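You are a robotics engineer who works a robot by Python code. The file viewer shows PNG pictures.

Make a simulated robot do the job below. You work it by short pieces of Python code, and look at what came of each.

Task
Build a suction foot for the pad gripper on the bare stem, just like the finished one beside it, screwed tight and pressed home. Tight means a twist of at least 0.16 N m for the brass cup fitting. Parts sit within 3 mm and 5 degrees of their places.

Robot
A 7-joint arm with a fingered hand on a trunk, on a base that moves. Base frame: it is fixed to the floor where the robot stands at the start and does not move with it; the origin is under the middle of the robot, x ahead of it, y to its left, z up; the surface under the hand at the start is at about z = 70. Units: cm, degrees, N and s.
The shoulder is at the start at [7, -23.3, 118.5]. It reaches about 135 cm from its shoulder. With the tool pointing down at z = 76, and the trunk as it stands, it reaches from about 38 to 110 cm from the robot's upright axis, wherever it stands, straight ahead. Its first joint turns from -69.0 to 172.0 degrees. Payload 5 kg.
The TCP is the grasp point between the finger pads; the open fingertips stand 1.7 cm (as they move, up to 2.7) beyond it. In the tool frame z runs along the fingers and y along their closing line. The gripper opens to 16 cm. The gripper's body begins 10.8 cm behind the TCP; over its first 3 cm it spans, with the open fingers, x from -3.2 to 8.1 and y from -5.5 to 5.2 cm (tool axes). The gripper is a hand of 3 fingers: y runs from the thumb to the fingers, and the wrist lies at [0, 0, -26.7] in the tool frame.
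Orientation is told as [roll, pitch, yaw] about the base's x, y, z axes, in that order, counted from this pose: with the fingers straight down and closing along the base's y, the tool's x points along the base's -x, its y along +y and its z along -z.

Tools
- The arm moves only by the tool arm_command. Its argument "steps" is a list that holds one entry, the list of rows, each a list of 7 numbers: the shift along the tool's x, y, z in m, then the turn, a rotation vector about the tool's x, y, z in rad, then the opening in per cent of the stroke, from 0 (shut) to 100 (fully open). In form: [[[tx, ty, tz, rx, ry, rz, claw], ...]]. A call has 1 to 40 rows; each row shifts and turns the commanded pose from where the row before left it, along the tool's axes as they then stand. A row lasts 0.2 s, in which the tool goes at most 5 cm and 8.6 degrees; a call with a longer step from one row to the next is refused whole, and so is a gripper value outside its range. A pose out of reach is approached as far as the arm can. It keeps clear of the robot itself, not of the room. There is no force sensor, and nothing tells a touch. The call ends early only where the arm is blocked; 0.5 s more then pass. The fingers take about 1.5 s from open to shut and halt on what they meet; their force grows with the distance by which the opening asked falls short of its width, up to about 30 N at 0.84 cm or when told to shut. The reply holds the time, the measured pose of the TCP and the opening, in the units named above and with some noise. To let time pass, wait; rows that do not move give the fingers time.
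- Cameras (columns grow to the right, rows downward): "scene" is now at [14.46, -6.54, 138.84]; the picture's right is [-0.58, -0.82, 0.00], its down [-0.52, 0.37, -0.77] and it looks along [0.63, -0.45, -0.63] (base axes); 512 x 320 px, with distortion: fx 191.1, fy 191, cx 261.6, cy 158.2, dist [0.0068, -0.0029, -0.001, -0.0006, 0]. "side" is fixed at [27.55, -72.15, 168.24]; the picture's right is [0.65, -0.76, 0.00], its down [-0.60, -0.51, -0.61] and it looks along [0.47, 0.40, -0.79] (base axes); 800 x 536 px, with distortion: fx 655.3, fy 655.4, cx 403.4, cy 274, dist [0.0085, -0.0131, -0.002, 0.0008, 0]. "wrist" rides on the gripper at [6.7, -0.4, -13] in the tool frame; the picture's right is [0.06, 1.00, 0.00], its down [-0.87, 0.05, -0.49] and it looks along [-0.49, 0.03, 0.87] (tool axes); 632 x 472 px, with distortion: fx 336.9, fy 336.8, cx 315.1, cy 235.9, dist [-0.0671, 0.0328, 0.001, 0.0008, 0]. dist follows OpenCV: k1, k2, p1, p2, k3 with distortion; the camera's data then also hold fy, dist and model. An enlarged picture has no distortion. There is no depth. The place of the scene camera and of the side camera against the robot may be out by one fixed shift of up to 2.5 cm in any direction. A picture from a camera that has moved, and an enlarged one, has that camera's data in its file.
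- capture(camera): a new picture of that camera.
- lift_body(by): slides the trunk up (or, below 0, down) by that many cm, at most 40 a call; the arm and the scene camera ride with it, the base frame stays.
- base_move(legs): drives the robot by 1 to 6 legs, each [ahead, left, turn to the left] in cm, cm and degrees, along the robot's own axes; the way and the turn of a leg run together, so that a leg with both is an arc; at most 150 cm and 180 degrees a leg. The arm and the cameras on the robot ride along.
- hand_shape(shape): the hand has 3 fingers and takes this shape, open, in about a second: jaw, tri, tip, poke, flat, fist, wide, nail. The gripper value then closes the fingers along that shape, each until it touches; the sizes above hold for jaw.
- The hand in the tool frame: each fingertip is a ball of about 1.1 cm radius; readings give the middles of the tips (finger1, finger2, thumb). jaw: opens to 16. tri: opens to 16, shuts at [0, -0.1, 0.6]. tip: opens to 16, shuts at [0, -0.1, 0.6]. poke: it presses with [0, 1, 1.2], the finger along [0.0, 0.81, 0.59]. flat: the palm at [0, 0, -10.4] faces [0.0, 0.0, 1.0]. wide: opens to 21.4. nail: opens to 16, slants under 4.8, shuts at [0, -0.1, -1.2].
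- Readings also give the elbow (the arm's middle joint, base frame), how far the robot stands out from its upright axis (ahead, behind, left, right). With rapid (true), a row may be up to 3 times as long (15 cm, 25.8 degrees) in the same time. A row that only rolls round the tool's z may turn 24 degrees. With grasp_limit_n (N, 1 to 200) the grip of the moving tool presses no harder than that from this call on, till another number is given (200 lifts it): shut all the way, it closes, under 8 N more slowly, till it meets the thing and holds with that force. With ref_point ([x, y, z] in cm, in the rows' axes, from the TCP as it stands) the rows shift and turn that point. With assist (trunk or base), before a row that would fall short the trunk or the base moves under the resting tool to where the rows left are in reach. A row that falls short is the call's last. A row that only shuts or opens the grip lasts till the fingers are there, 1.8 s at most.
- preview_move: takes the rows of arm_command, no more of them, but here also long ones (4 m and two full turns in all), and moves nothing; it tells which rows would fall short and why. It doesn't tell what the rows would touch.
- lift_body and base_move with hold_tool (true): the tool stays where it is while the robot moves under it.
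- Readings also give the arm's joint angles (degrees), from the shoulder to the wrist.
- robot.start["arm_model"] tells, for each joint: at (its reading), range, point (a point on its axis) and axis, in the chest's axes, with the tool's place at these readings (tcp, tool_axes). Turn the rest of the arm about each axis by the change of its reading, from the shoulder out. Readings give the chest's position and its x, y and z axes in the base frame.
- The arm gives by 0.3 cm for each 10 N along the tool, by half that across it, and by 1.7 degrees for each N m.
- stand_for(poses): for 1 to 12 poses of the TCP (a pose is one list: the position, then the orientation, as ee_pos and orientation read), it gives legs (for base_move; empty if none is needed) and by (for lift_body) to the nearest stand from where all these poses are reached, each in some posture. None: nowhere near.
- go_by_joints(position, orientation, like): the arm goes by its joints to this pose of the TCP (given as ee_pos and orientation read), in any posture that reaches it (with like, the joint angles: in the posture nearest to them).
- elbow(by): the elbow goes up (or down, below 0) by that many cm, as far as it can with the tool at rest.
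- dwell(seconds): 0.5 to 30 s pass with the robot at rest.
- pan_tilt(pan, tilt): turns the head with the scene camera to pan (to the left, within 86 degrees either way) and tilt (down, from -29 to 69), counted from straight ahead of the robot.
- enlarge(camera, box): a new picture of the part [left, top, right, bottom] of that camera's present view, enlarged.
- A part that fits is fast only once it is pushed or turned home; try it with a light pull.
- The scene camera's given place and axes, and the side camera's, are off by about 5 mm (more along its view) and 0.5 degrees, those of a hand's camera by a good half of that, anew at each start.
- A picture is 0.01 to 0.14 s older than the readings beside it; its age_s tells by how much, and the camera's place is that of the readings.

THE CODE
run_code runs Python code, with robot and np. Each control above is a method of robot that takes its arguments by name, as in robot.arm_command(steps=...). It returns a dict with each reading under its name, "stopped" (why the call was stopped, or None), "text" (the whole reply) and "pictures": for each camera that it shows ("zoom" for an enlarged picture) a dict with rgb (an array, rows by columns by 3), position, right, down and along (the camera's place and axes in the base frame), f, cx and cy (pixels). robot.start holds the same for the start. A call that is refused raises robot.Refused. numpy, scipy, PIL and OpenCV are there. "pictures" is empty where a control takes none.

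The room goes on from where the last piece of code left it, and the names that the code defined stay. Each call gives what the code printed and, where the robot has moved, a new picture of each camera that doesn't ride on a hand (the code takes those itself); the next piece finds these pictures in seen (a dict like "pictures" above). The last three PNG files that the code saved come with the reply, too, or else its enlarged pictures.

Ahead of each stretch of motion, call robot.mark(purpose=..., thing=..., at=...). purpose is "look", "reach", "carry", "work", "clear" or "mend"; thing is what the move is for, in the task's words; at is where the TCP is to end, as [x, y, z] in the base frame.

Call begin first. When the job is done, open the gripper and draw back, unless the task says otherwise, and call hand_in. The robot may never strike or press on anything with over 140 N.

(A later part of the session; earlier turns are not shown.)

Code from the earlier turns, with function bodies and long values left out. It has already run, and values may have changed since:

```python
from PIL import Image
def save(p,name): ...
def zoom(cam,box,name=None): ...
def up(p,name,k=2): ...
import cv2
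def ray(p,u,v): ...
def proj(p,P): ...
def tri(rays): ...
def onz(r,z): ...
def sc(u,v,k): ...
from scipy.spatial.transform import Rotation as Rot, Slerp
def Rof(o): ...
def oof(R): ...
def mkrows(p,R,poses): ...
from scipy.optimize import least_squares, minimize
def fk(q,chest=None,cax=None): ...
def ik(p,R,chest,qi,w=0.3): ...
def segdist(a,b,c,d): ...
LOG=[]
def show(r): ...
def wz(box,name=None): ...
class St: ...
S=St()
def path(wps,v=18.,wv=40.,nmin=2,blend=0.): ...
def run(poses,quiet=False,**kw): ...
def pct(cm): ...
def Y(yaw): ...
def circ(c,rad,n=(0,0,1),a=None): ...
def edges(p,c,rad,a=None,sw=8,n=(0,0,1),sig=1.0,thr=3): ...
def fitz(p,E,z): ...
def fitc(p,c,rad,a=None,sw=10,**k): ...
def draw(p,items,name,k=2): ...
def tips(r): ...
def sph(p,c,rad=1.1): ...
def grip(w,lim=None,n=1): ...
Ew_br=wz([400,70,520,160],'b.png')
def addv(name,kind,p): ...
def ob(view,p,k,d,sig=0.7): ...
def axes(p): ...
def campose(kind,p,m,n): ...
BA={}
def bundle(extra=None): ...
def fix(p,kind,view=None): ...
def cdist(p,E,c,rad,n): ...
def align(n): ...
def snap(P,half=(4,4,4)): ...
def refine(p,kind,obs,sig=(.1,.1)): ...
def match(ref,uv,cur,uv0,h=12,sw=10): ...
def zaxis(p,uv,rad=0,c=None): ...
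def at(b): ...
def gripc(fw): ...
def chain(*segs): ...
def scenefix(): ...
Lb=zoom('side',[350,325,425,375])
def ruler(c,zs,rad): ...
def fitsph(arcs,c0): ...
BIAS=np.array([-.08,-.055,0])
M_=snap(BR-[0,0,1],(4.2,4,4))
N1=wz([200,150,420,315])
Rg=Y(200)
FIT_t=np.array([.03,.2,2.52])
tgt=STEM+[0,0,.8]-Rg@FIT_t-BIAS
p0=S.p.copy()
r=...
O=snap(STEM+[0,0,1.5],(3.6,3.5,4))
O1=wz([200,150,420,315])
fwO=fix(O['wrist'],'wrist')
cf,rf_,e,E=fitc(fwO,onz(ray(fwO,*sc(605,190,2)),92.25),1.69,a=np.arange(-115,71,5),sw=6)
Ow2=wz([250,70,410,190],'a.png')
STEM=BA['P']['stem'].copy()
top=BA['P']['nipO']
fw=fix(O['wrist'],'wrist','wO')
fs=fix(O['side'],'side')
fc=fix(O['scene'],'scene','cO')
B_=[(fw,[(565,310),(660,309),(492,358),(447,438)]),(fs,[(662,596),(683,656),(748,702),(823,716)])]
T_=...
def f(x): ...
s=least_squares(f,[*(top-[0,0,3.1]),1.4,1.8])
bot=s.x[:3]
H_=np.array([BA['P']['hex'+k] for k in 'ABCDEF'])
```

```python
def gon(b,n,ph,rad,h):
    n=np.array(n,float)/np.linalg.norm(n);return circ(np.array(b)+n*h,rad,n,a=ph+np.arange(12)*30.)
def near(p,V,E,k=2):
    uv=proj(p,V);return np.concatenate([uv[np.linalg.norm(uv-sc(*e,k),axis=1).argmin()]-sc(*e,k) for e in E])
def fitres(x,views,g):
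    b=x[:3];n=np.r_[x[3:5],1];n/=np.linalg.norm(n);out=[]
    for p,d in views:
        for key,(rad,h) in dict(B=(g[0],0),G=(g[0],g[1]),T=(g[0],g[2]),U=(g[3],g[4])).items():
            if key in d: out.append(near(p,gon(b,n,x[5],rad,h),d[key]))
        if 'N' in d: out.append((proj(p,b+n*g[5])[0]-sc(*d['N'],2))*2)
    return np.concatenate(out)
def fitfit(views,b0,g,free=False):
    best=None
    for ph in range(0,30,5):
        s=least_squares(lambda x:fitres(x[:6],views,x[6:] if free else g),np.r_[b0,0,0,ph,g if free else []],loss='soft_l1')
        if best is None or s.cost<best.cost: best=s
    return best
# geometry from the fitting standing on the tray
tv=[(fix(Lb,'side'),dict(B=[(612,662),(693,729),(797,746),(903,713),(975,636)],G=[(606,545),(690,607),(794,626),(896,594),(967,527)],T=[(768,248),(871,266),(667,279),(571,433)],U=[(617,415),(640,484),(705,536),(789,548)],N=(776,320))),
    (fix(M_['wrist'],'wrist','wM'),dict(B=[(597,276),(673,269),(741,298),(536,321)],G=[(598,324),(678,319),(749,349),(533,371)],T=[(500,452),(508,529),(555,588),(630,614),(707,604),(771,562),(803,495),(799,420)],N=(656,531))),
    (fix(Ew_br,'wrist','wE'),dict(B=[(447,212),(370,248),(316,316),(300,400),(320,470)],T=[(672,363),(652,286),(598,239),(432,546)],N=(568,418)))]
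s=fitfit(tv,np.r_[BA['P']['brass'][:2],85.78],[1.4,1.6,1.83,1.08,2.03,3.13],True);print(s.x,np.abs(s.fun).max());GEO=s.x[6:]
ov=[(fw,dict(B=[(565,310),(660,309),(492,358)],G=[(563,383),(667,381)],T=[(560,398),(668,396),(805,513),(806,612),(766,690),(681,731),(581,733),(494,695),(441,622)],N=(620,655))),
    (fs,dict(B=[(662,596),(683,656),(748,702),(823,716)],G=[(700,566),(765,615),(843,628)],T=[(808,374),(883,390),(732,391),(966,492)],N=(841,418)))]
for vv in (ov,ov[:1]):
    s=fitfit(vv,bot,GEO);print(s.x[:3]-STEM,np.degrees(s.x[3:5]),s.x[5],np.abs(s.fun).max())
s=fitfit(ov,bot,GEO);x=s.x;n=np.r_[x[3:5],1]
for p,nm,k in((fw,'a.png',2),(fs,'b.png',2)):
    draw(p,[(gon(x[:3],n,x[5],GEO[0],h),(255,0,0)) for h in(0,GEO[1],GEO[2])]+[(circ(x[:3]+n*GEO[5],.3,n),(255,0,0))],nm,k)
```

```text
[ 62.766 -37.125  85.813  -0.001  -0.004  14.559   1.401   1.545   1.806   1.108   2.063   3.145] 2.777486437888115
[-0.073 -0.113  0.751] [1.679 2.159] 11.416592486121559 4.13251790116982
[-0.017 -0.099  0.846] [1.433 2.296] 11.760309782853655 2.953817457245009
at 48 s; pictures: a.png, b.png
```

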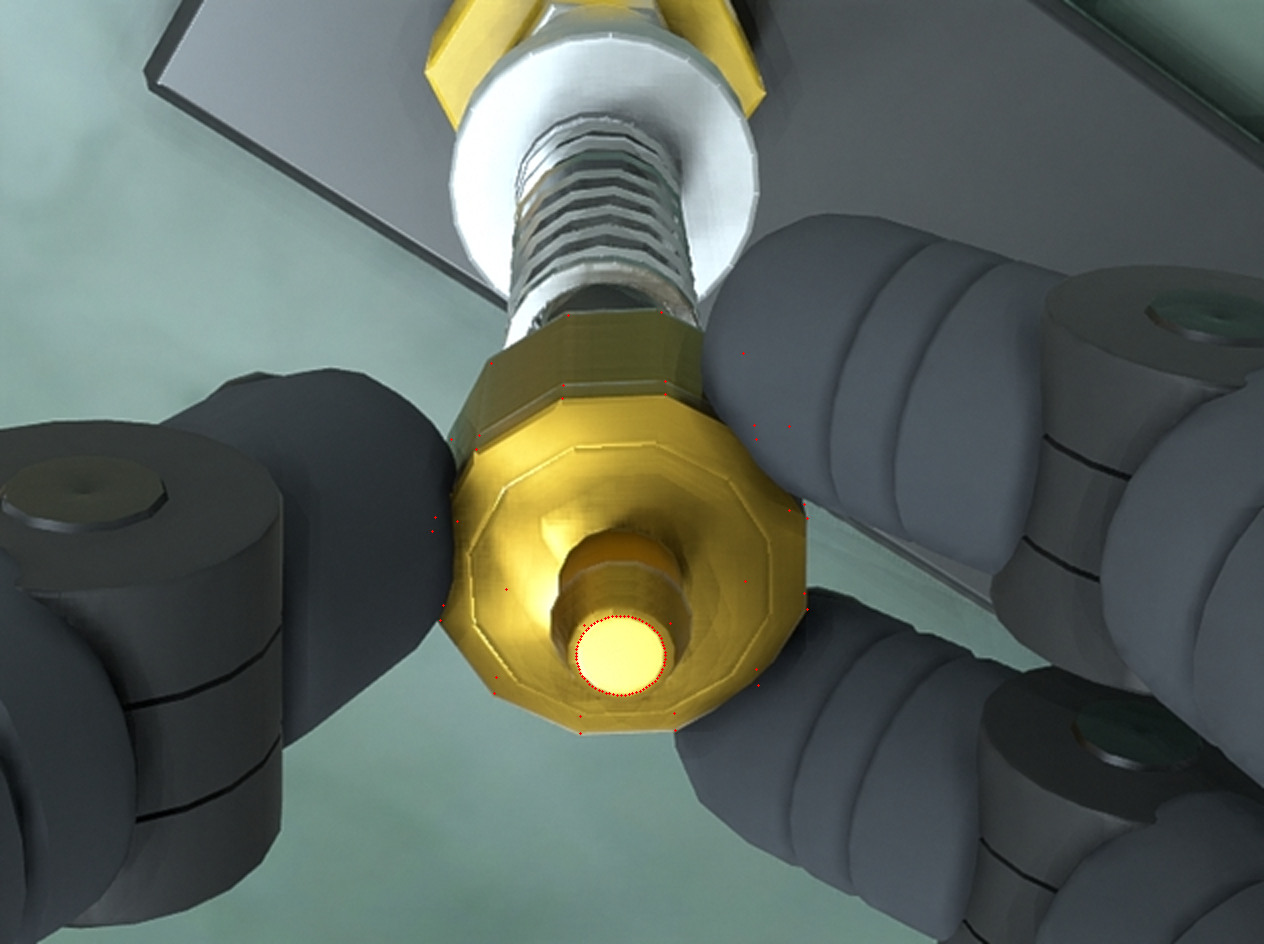

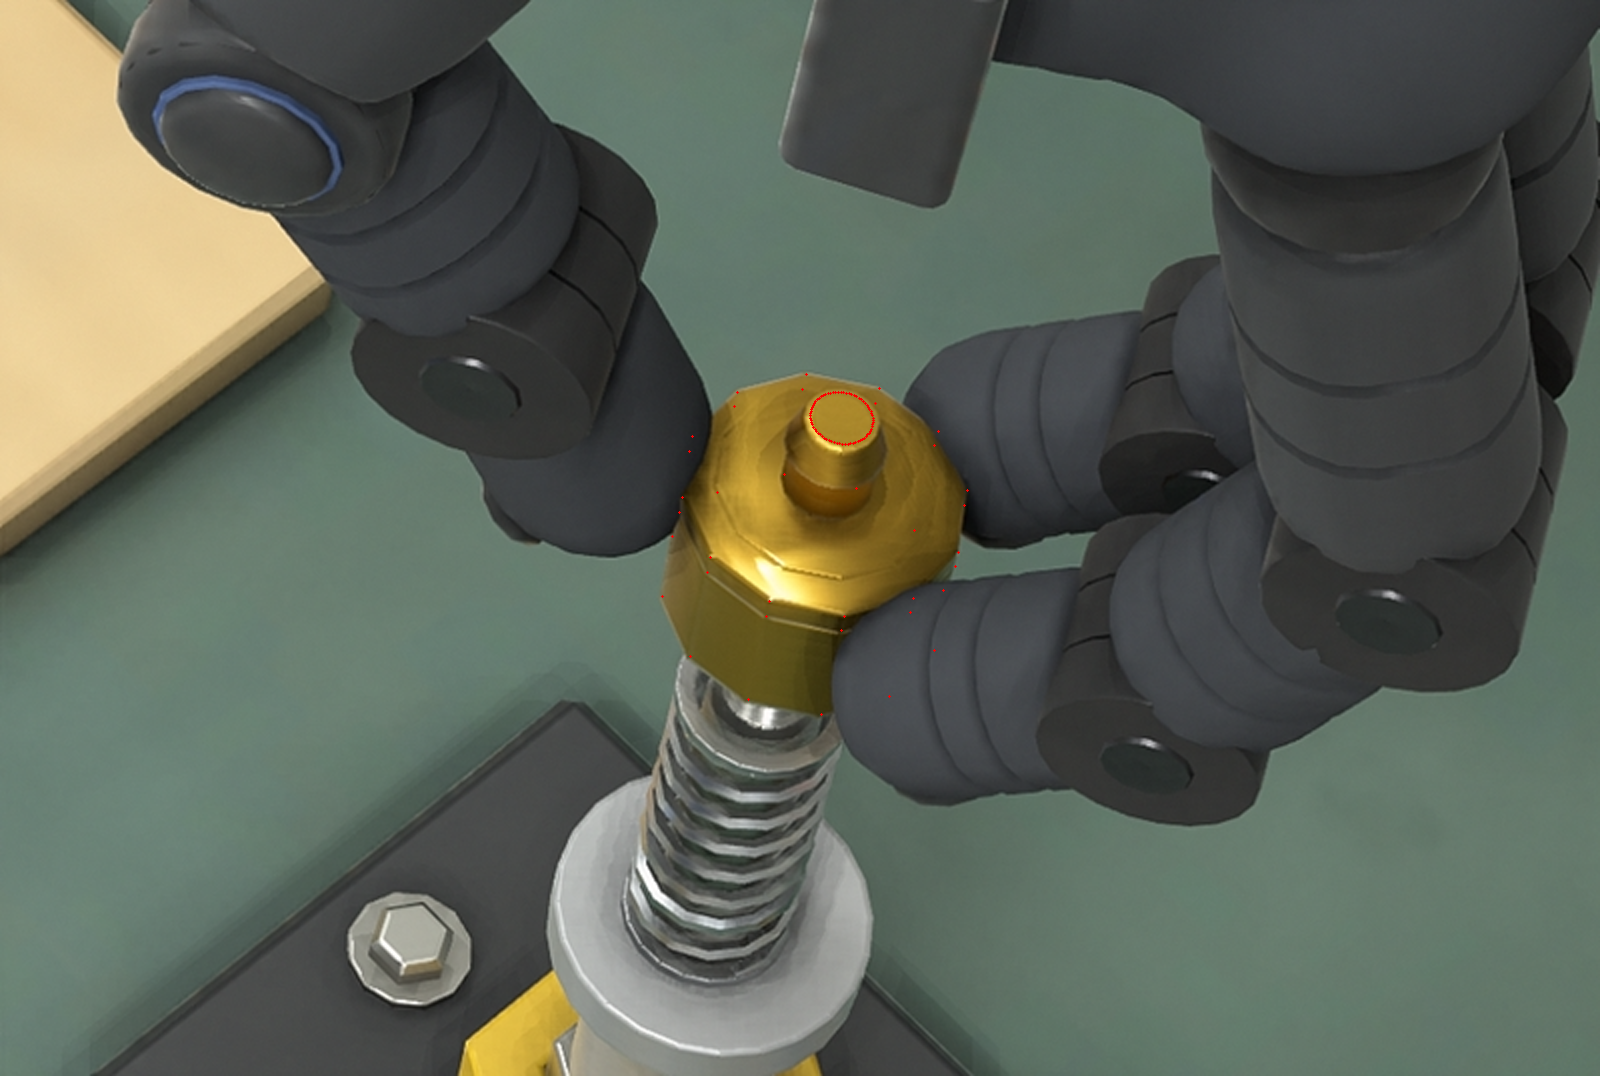

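```python
bot=x[:3].copy();nn=np.r_[x[3:5],1];nn/=np.linalg.norm(nn)
bot_t=S.R.T@(bot-S.p);n_t=S.R.T@nn;Rg=align(nn)@S.R
AXY=STEM[:2]+[.01,0]
robot.mark(purpose='carry',thing='brass cup fitting',at=list(map(float,at([*AXY,98.28]))))
r=run(path([(at([*AXY,98.95]),Rg,None),(at([*AXY,98.28]),Rg,None)],v=1.2,wv=5))
def look(P=None):
    Z=snap(STEM+[0,0,1.0] if P is None else P,(3.6,3.5,4));Z['w1']=wz([200,150,420,315]);Z['fc']=scenefix()(Z['scene']);Z['fs']=fix(Z['side'],'side');Z['r']=S.last;Z['cmd']=(S.p.copy(),S.R.copy());return Z
def crop(p,P,name,half=3.2,size=900,items=()):
    uv=proj(p,P)[0];h=p['f']*half/((P-p['position'])@p['along']);k=size/(2*h)
    Mx=np.array([[k,0,size/2-k*uv[0]],[0,k,size/2-k*uv[1]]])
    im=cv2.warpAffine(p['rgb'],Mx,(size,size),flags=cv2.INTER_CUBIC)
    q=dict(p);q.update(rgb=im.copy(),f=p['f']*k,cx=k*p['cx']+Mx[0,2],cy=k*p['cy']+Mx[1,2])
    for Pp,col in items:
        for u,v in proj(p,Pp): cv2.circle(im,(int(round(k*u+Mx[0,2])),int(round(k*v+Mx[1,2]))),1,col,-1)
    if name: Image.fromarray(im).save(name)
    return q
def showfit(Z,zb):
    c=np.r_[STEM[:2],zb];it=[(circ(c,1.39)[::2],(255,0,0)),(circ(c+[0,0,GEO[5]],.3)[::4],(255,0,0))]
    Z['cs']=crop(Z['fs'],np.r_[STEM[:2],99],'b.png',items=it);Z['cc']=crop(Z['fc'],np.r_[STEM[:2],99],'c.png',items=it);up(Z['w1'],'a.png',2)
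P1=look();showfit(P1,98.28)
```

```text
{'t': 50.3, 'stopped': None, 'ee_pos': [65.11, -55.81, 100.76], 'orientation': [-1.5, 2.1, -160.2], 'width': 1.77, 'fingertips': [[1.48, 1.8, 0.65], [-1.49, 1.97, 0.61], [0.01, -2.03, 0.5]], 'joint angles': [135.1, 44.2, -126.8, 121.4, -69.0, 23.9, -127.9]}
cmd [ 65.25 -55.8  100.85] [  -1.5    2.3 -160. ] err [-0.14 -0.01 -0.09] pics []
7 matches
scene pose noise [-0.01 -0.01 -0.    0.03 -0.01 -0.  ] res 0.6
at 50 s; pictures: scene, side, b.png, c.png, a.png
```

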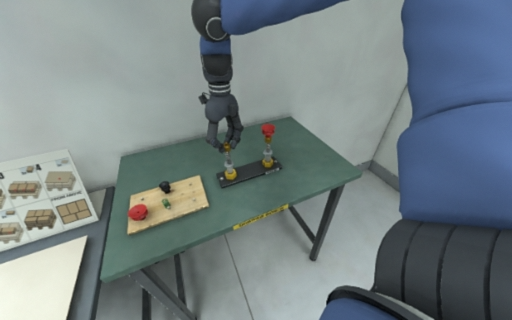

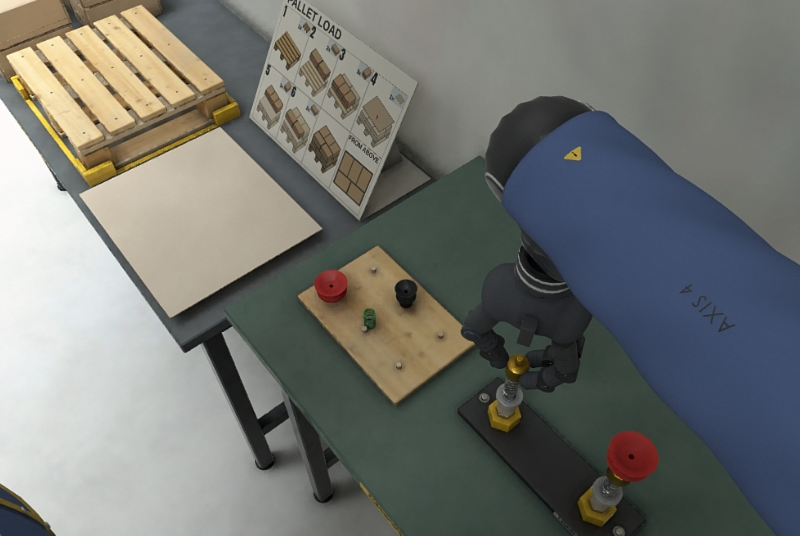

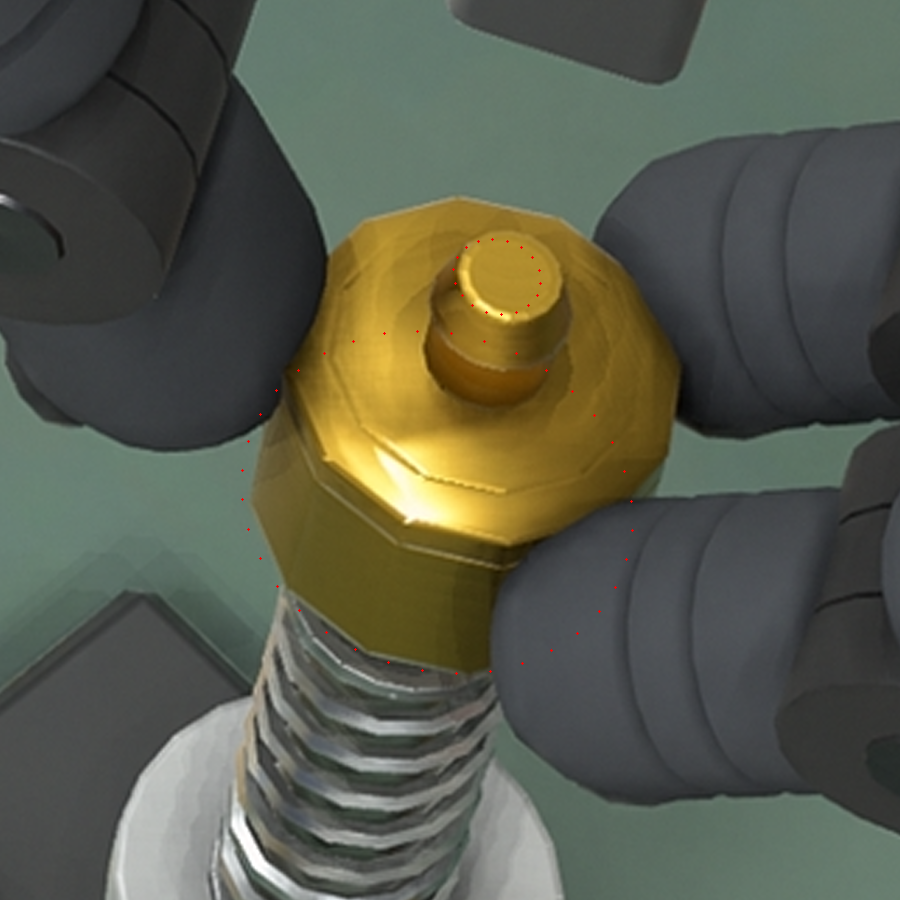

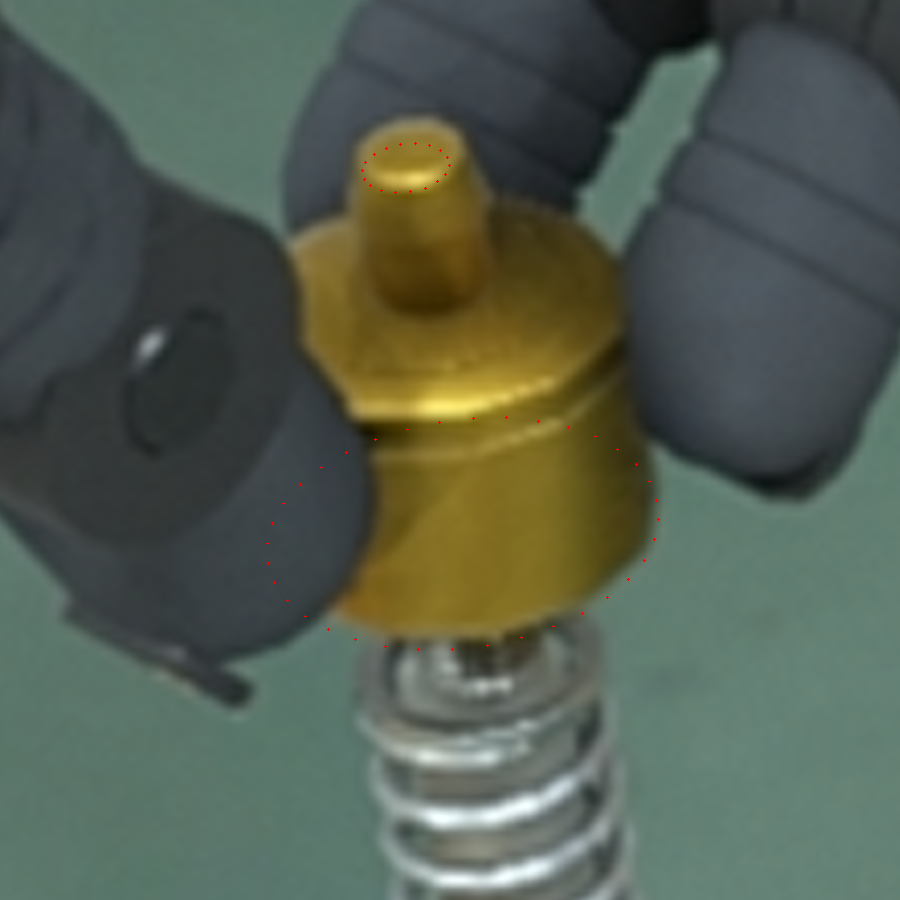

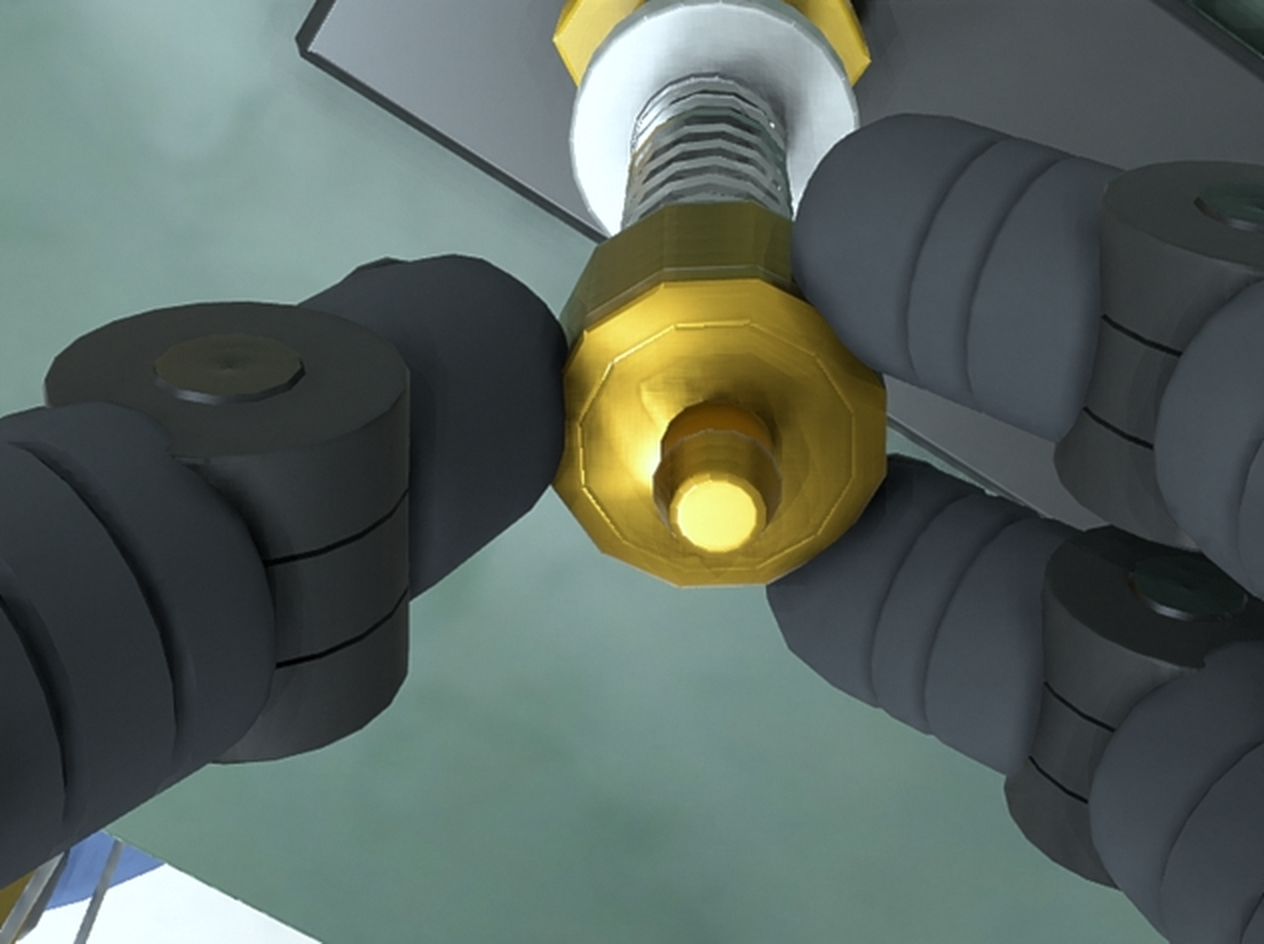

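```python
def inhand(a,b,pts={'nipple':((358,256),26),'k1':((114,183),25),'k4':((593,291),22),'edge':((352,140),16)}):
    for k,(uv,h) in pts.items():
        m,q=match(a,uv,b,uv,h=h,sw=12);print(k,None if m is None else (m-uv).round(2),round(float(q),2),end='; ')
    print()
inhand(O1,P1['w1']);inhand(N1,O1)
def nip(Z,us,uc):
    P,e=tri([ray(Z['cs'],*us),ray(Z['cc'],*uc)]);print('nipple-stem',(P-STEM)[:2],'bottom z',P[2]-GEO[5],e);return P
nip(P1,(510,274),(409,150))
```

```text
nipple [-0.08 -0.16] 1.0; k1 [-0.16 -0.03] 0.98; k4 [-0.01 -0.06] 1.0; edge [ 0.27 -0.06] 1.0; 
nipple [-4.18 -3.22] 0.93; k1 None 0.0; k4 [6.78 9.14] 0.48; edge None 0.0; 
nipple-stem [ 0.03  -0.071] bottom z 98.37561079405553 [0.014, 0.014]
at 50 s; pictures: none, as the robot has not moved
```

```python
AXY=AXY+[-.025,.06]
robot.mark(purpose='work',thing='brass cup fitting',at=list(map(float,at([*AXY,97.88]))))
r=run(path([(at([*AXY,97.88]),Rg,None)],v=.8))
P2=look();showfit(P2,97.98);inhand(O1,P2['w1'])
```

```text
{'t': 51.5, 'stopped': None, 'ee_pos': [65.11, -55.79, 100.24], 'orientation': [-1.5, 2.1, -160.2], 'width': 1.77, 'fingertips': [[1.48, 1.8, 0.65], [-1.53, 1.8, 0.61], [0.01, -2.03, 0.5]], 'joint angles': [134.8, 44.2, -126.8, 121.6, -68.8, 23.5, -127.7]}
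cmd [ 65.23 -55.74 100.45] [  -1.5    2.3 -160. ] err [-0.12 -0.05 -0.21] pics []
7 matches
scene pose noise [-0.01 -0.01 -0.01  0.02 -0.01 -0.  ] res 1.1
nipple [-0.91 -0.28] 1.0; k1 [-0.13 -0.11] 0.98; k4 [-0.22  0.02] 1.0; edge [-0.22 -0.14] 1.0;
at 51 s; pictures: scene, side, b.png, c.png, a.png
```

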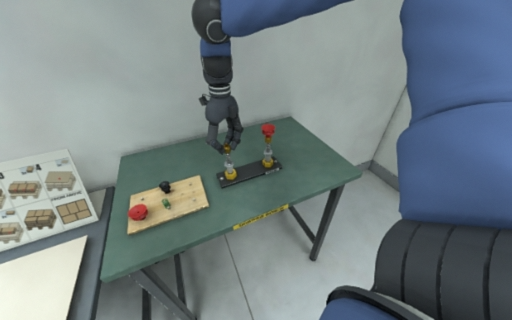

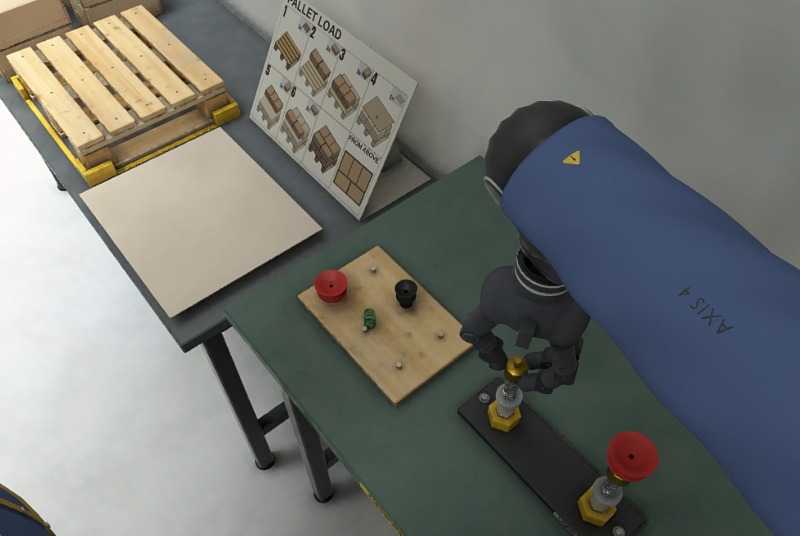

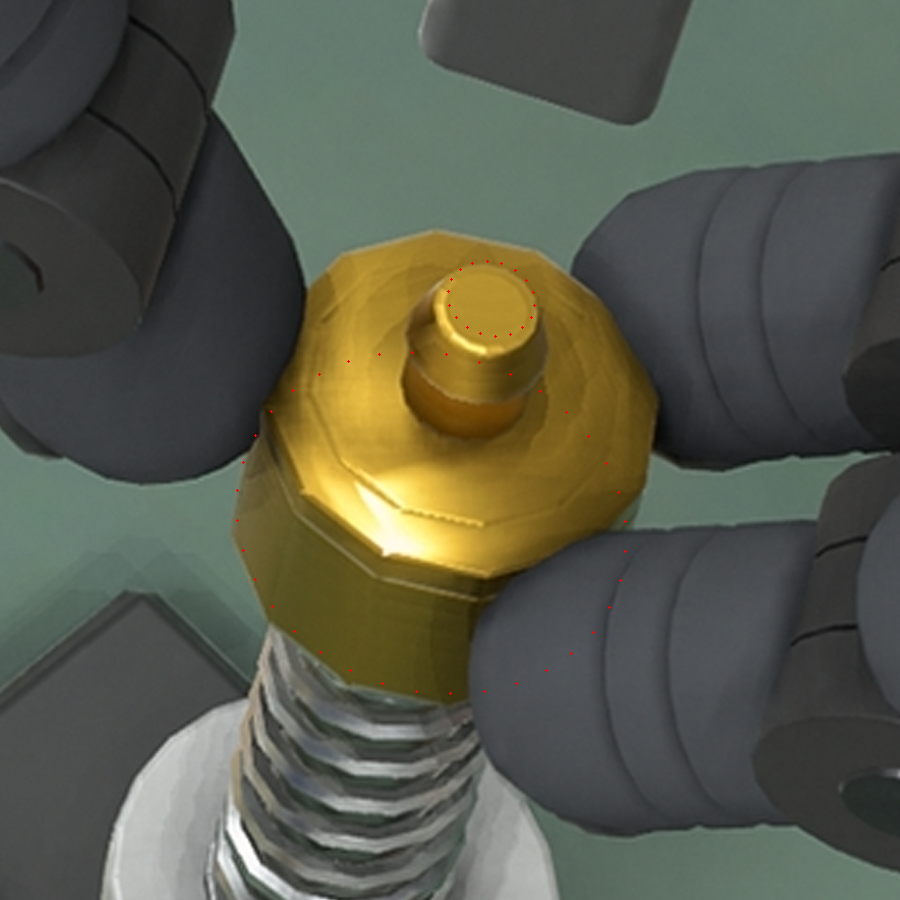

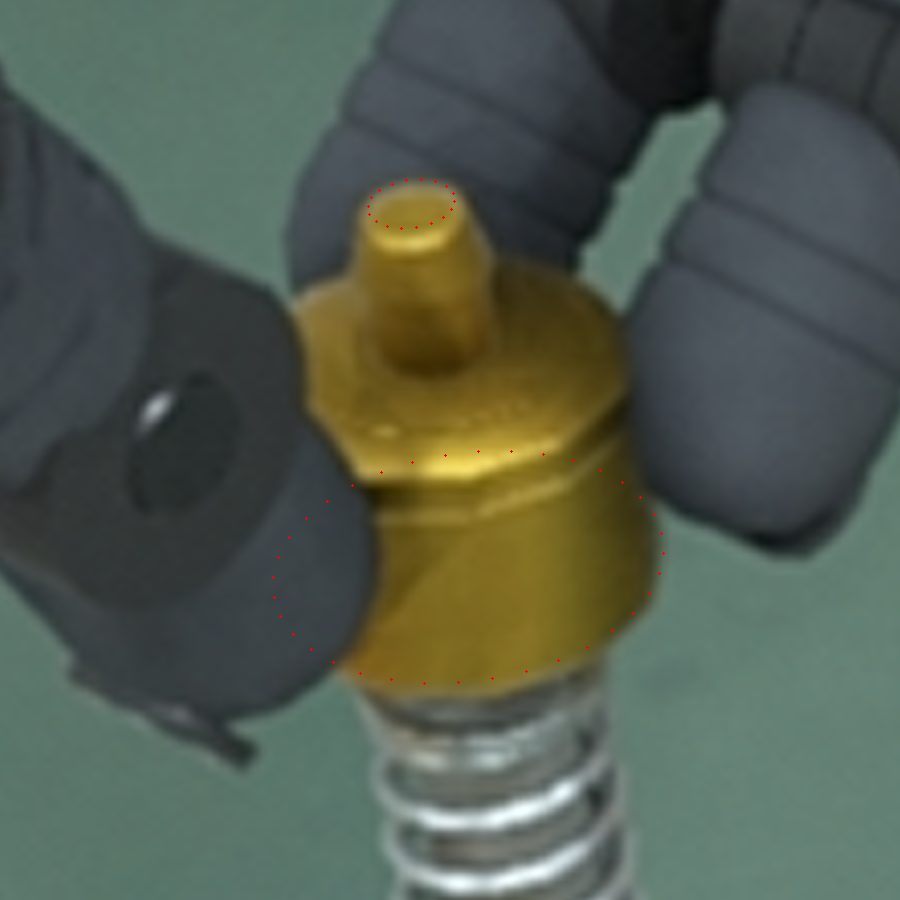

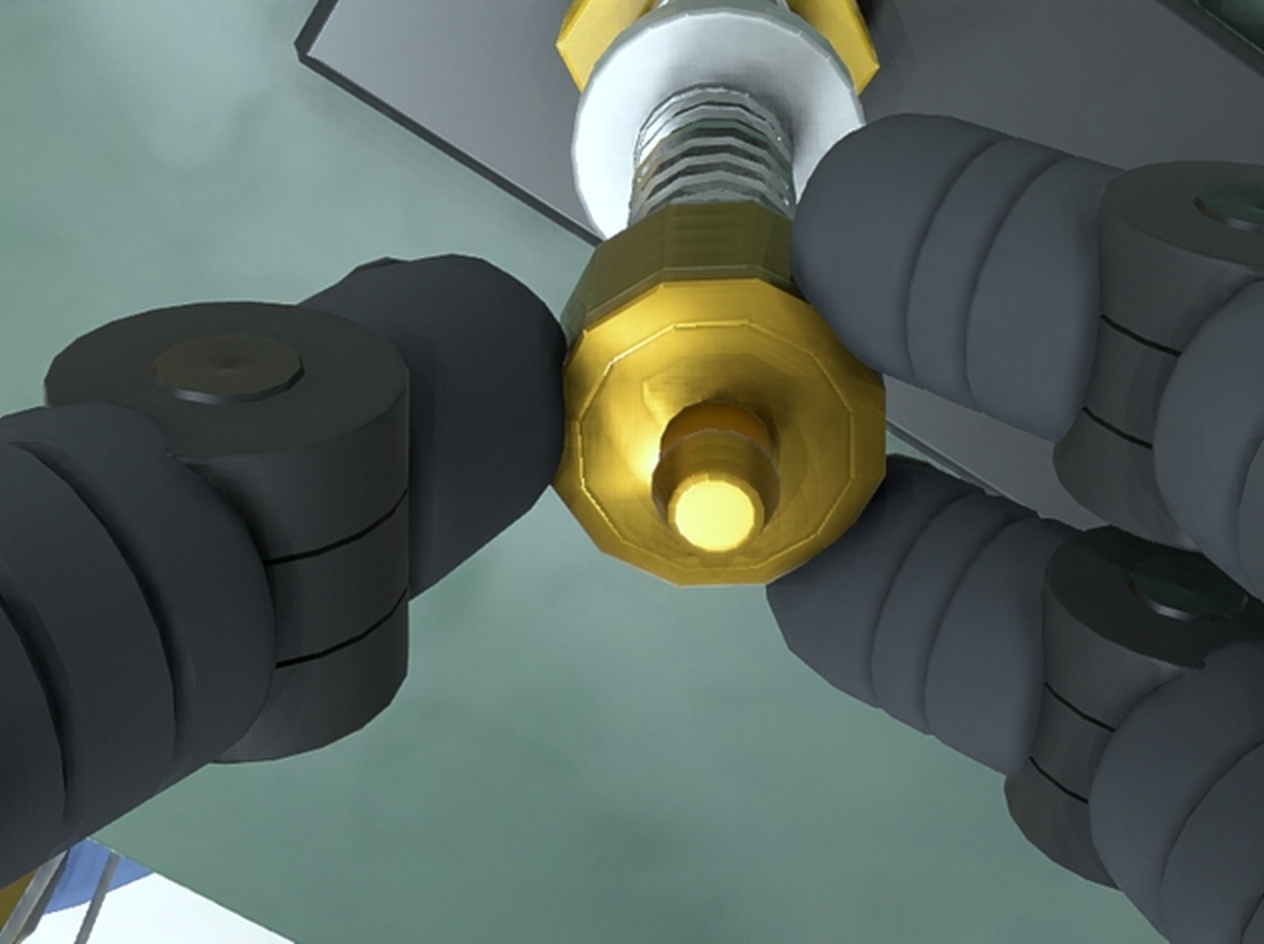

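```python
nip(P2,(486,306),(412,214))
robot.mark(purpose='work',thing='brass cup fitting',at=list(map(float,at([*AXY,97.52]))))
r=run(path([(at([*AXY,97.52]),Rg,None)],v=.8))
P3=look();showfit(P3,97.55);inhand(O1,P3['w1'])
```

```text
nipple-stem [-0.028  0.011] bottom z 97.90708858339532 [0.006, 0.006]
{'t': 52.4, 'stopped': None, 'ee_pos': [65.07, -55.83, 100.19], 'orientation': [-1.5, 2.1, -160.2], 'width': 1.73, 'fingertips': [[1.48, 1.8, 0.65], [-1.47, 1.8, 0.49], [0.06, -1.99, 0.37]], 'joint angles': [134.6, 44.2, -126.8, 121.5, -68.8, 23.3, -127.7]}
cmd [ 65.23 -55.74 100.09] [  -1.5    2.3 -160. ] err [-0.16 -0.09  0.1 ] pics []
7 matches
scene pose noise [-0.   -0.02 -0.01  0.03 -0.   -0.  ] res 1.1
nipple [0.99 2.59] 1.0; k1 [0.96 0.19] 0.98; k4 [-1.61 -0.96] 0.99; edge [3.61 2.04] 1.0;
at 52 s; pictures: scene, side, b.png, c.png, a.png
```

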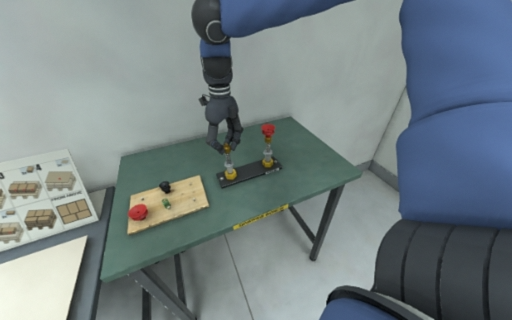

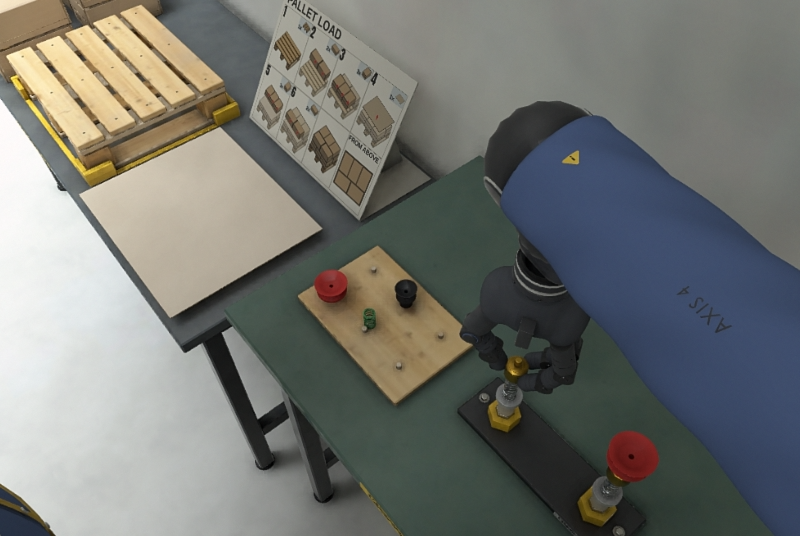

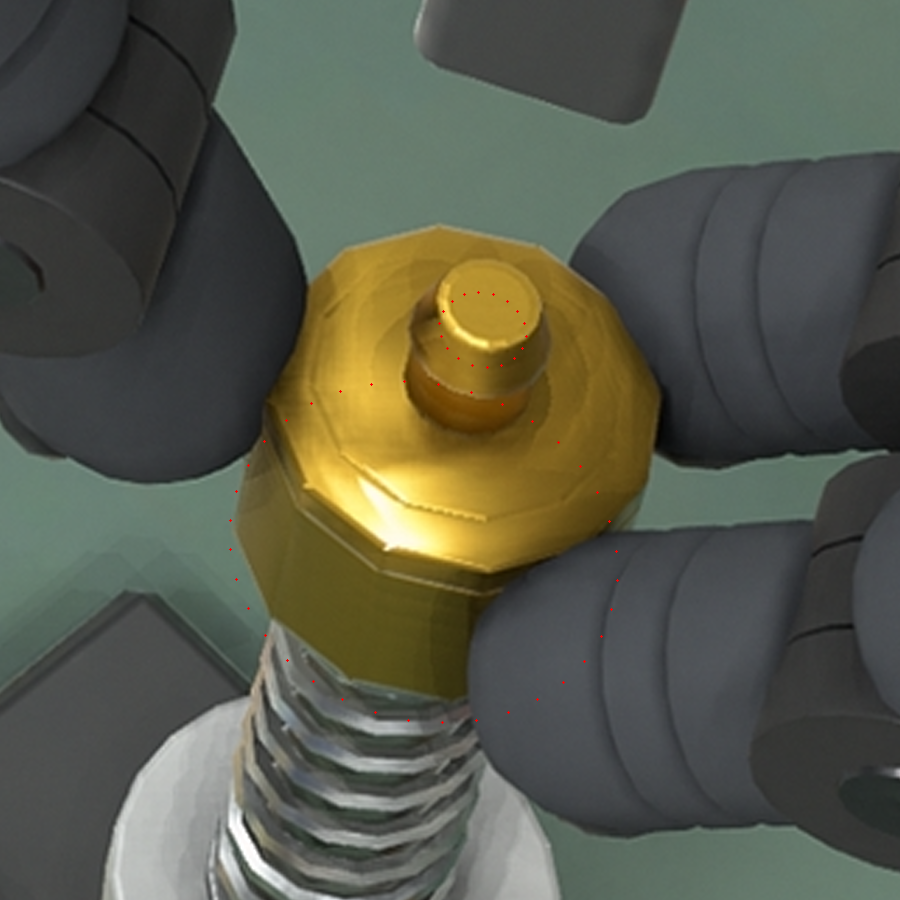

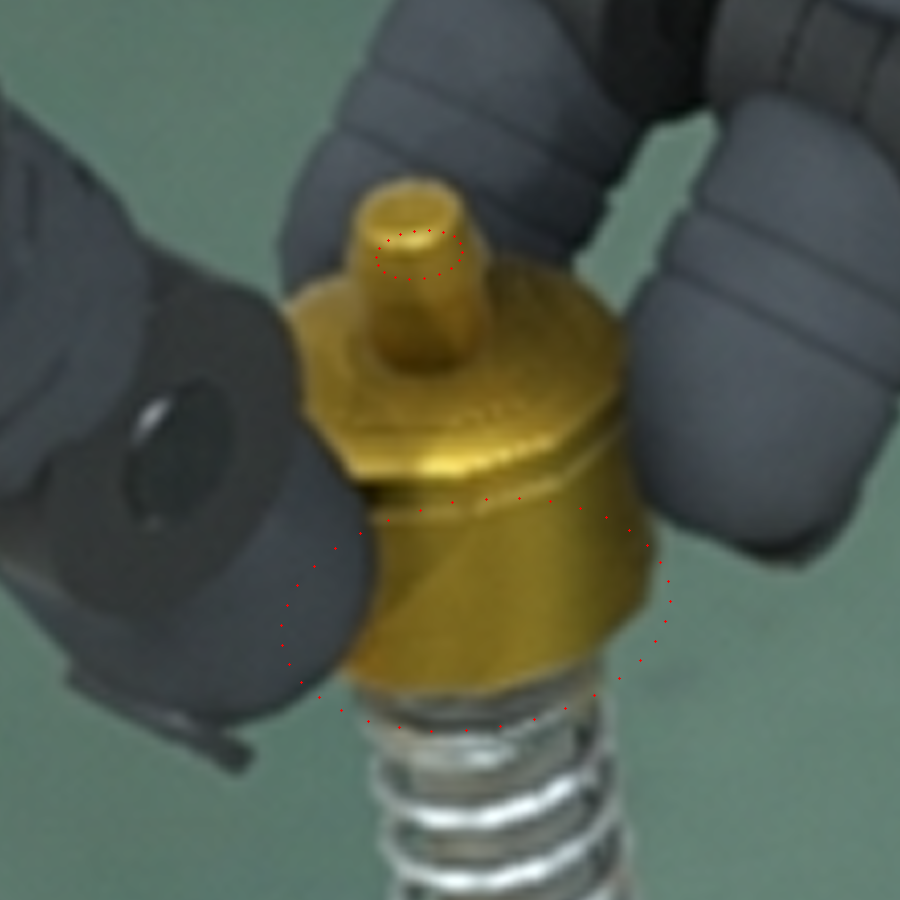

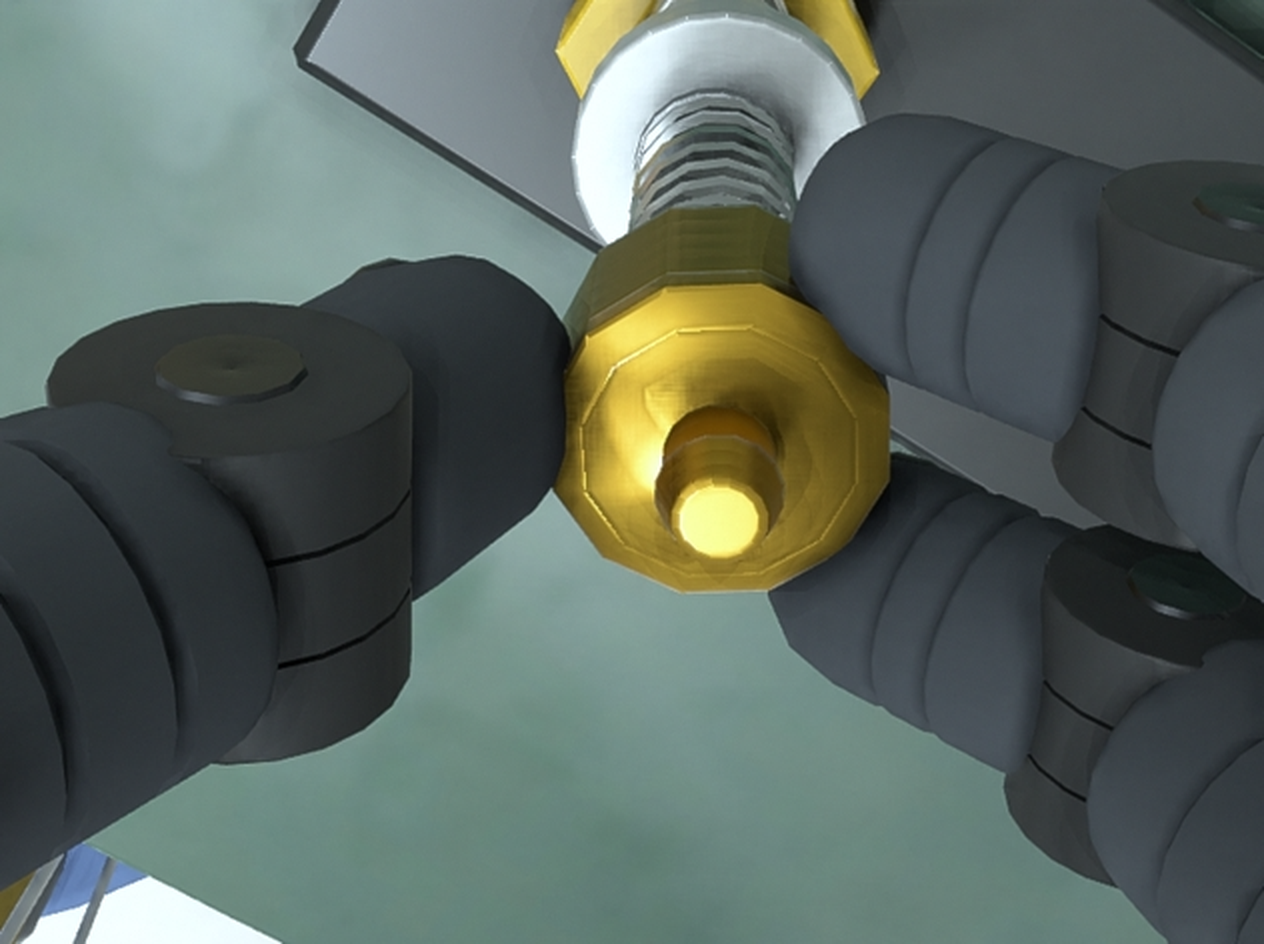

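```python
nip(P3,(490,302),(408,210))
CEN=np.r_[STEM[:2]+[.11,.03],0]
print('axis in tool at grip height',S.R.T@(np.r_[CEN[:2],99.2]-S.p))
def turn(deg,dz=0,step=8.4,cen=None,w=None,ramp=3):
    cen=CEN if cen is None else cen
    n=int(np.ceil(abs(deg)/step))+ramp
    wts=np.minimum(1,np.minimum(np.arange(1,n+1),np.arange(n,0,-1))/(ramp+1.));s=np.cumsum(wts)/wts.sum();out=[]
    for u in s:
        Z=Rot.from_euler('z',-deg*u,degrees=True).as_matrix()
        out.append((cen+Z@(S.p-cen)+[0,0,dz*u],Z@S.R,S.w if w is None else w))
    return out
ps=turn(288,dz=-.03);print(len(ps),robot.preview_move(steps=[mkrows(S.p,S.R,ps)])['text'])
robot.mark(purpose='work',thing='brass cup fitting',at=list(map(float,ps[-1][0])))
r=run(ps);print(r['text'])
P4=look();showfit(P4,97.7);inhand(P3['w1'],P4['w1'])
```

```text
nipple-stem [0.02  0.012] bottom z 97.91083965820737 [0.012, 0.012]
axis in tool at grip height [-0.052  0.27   0.88 ]
38 every row is in reach
fingertips at the last pose, as now bent (base frame): [[66.7, -54.4, 99.5], [66.9, -57.4, 99.4], [62.9, -56.1, 99.7]]
{'t': 60.3, 'stopped': None, 'ee_pos': [65.01, -56.08, 100.21], 'orientation': [-1.6, 2.2, -88.0], 'width': 1.66, 'fingertips': [[1.48, 1.8, 0.65], [-1.47, 1.8, 0.49], [0.06, -1.99, 0.37]], 'joint angles': [129.0, 45.9, -119.4, 119.2, -75.8, 25.0, 157.4]}
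cmd [ 65.05 -55.97 100.06] [ -1.5   2.3 -88. ] err [-0.04 -0.11  0.15] pics []
t: 60.3
ee_pos: [65.01, -56.08, 100.21]
orientation: [-1.6, 2.2, -88.0]
width: 1.66
shape: jaw
fingertips: [[1.48, 1.8, 0.65], [-1.47, 1.8, 0.49], [0.06, -1.99, 0.37]]
joint angles: [129.0, 45.9, -119.4, 119.2, -75.8, 25.0, 157.4]
elbow: [40.04, -91.6, 142.87]
joints allow a turn about the tool's z of: [10.0, -330.0]
trunk travel left (down, up): [-57.5, 36.5]
robot x, y, heading: [-0.03, -29.59, -0.2]
stands out: [72.2, 28.0, 28.0, 71.4]
chest position: [0.37, -30.45, 118.37]
chest axes: [[1.0, -0.0022, -0.0038], [0.0022, 1.0, 0.0043], [0.0038, -0.0043, 1.0]]
head pan, tilt: [-35.4, 39.0]
7 matches
scene pose noise [-0.   -0.01 -0.02  0.02 -0.01  0.  ] res 0.5
nipple [ 3.17 -4.85] 0.61; k1 [9.39 1.24] 0.72; k4 [4.44 0.67] 0.84; edge None 0.0;
at 60 s; pictures: scene, side, b.png, c.png, a.png
```

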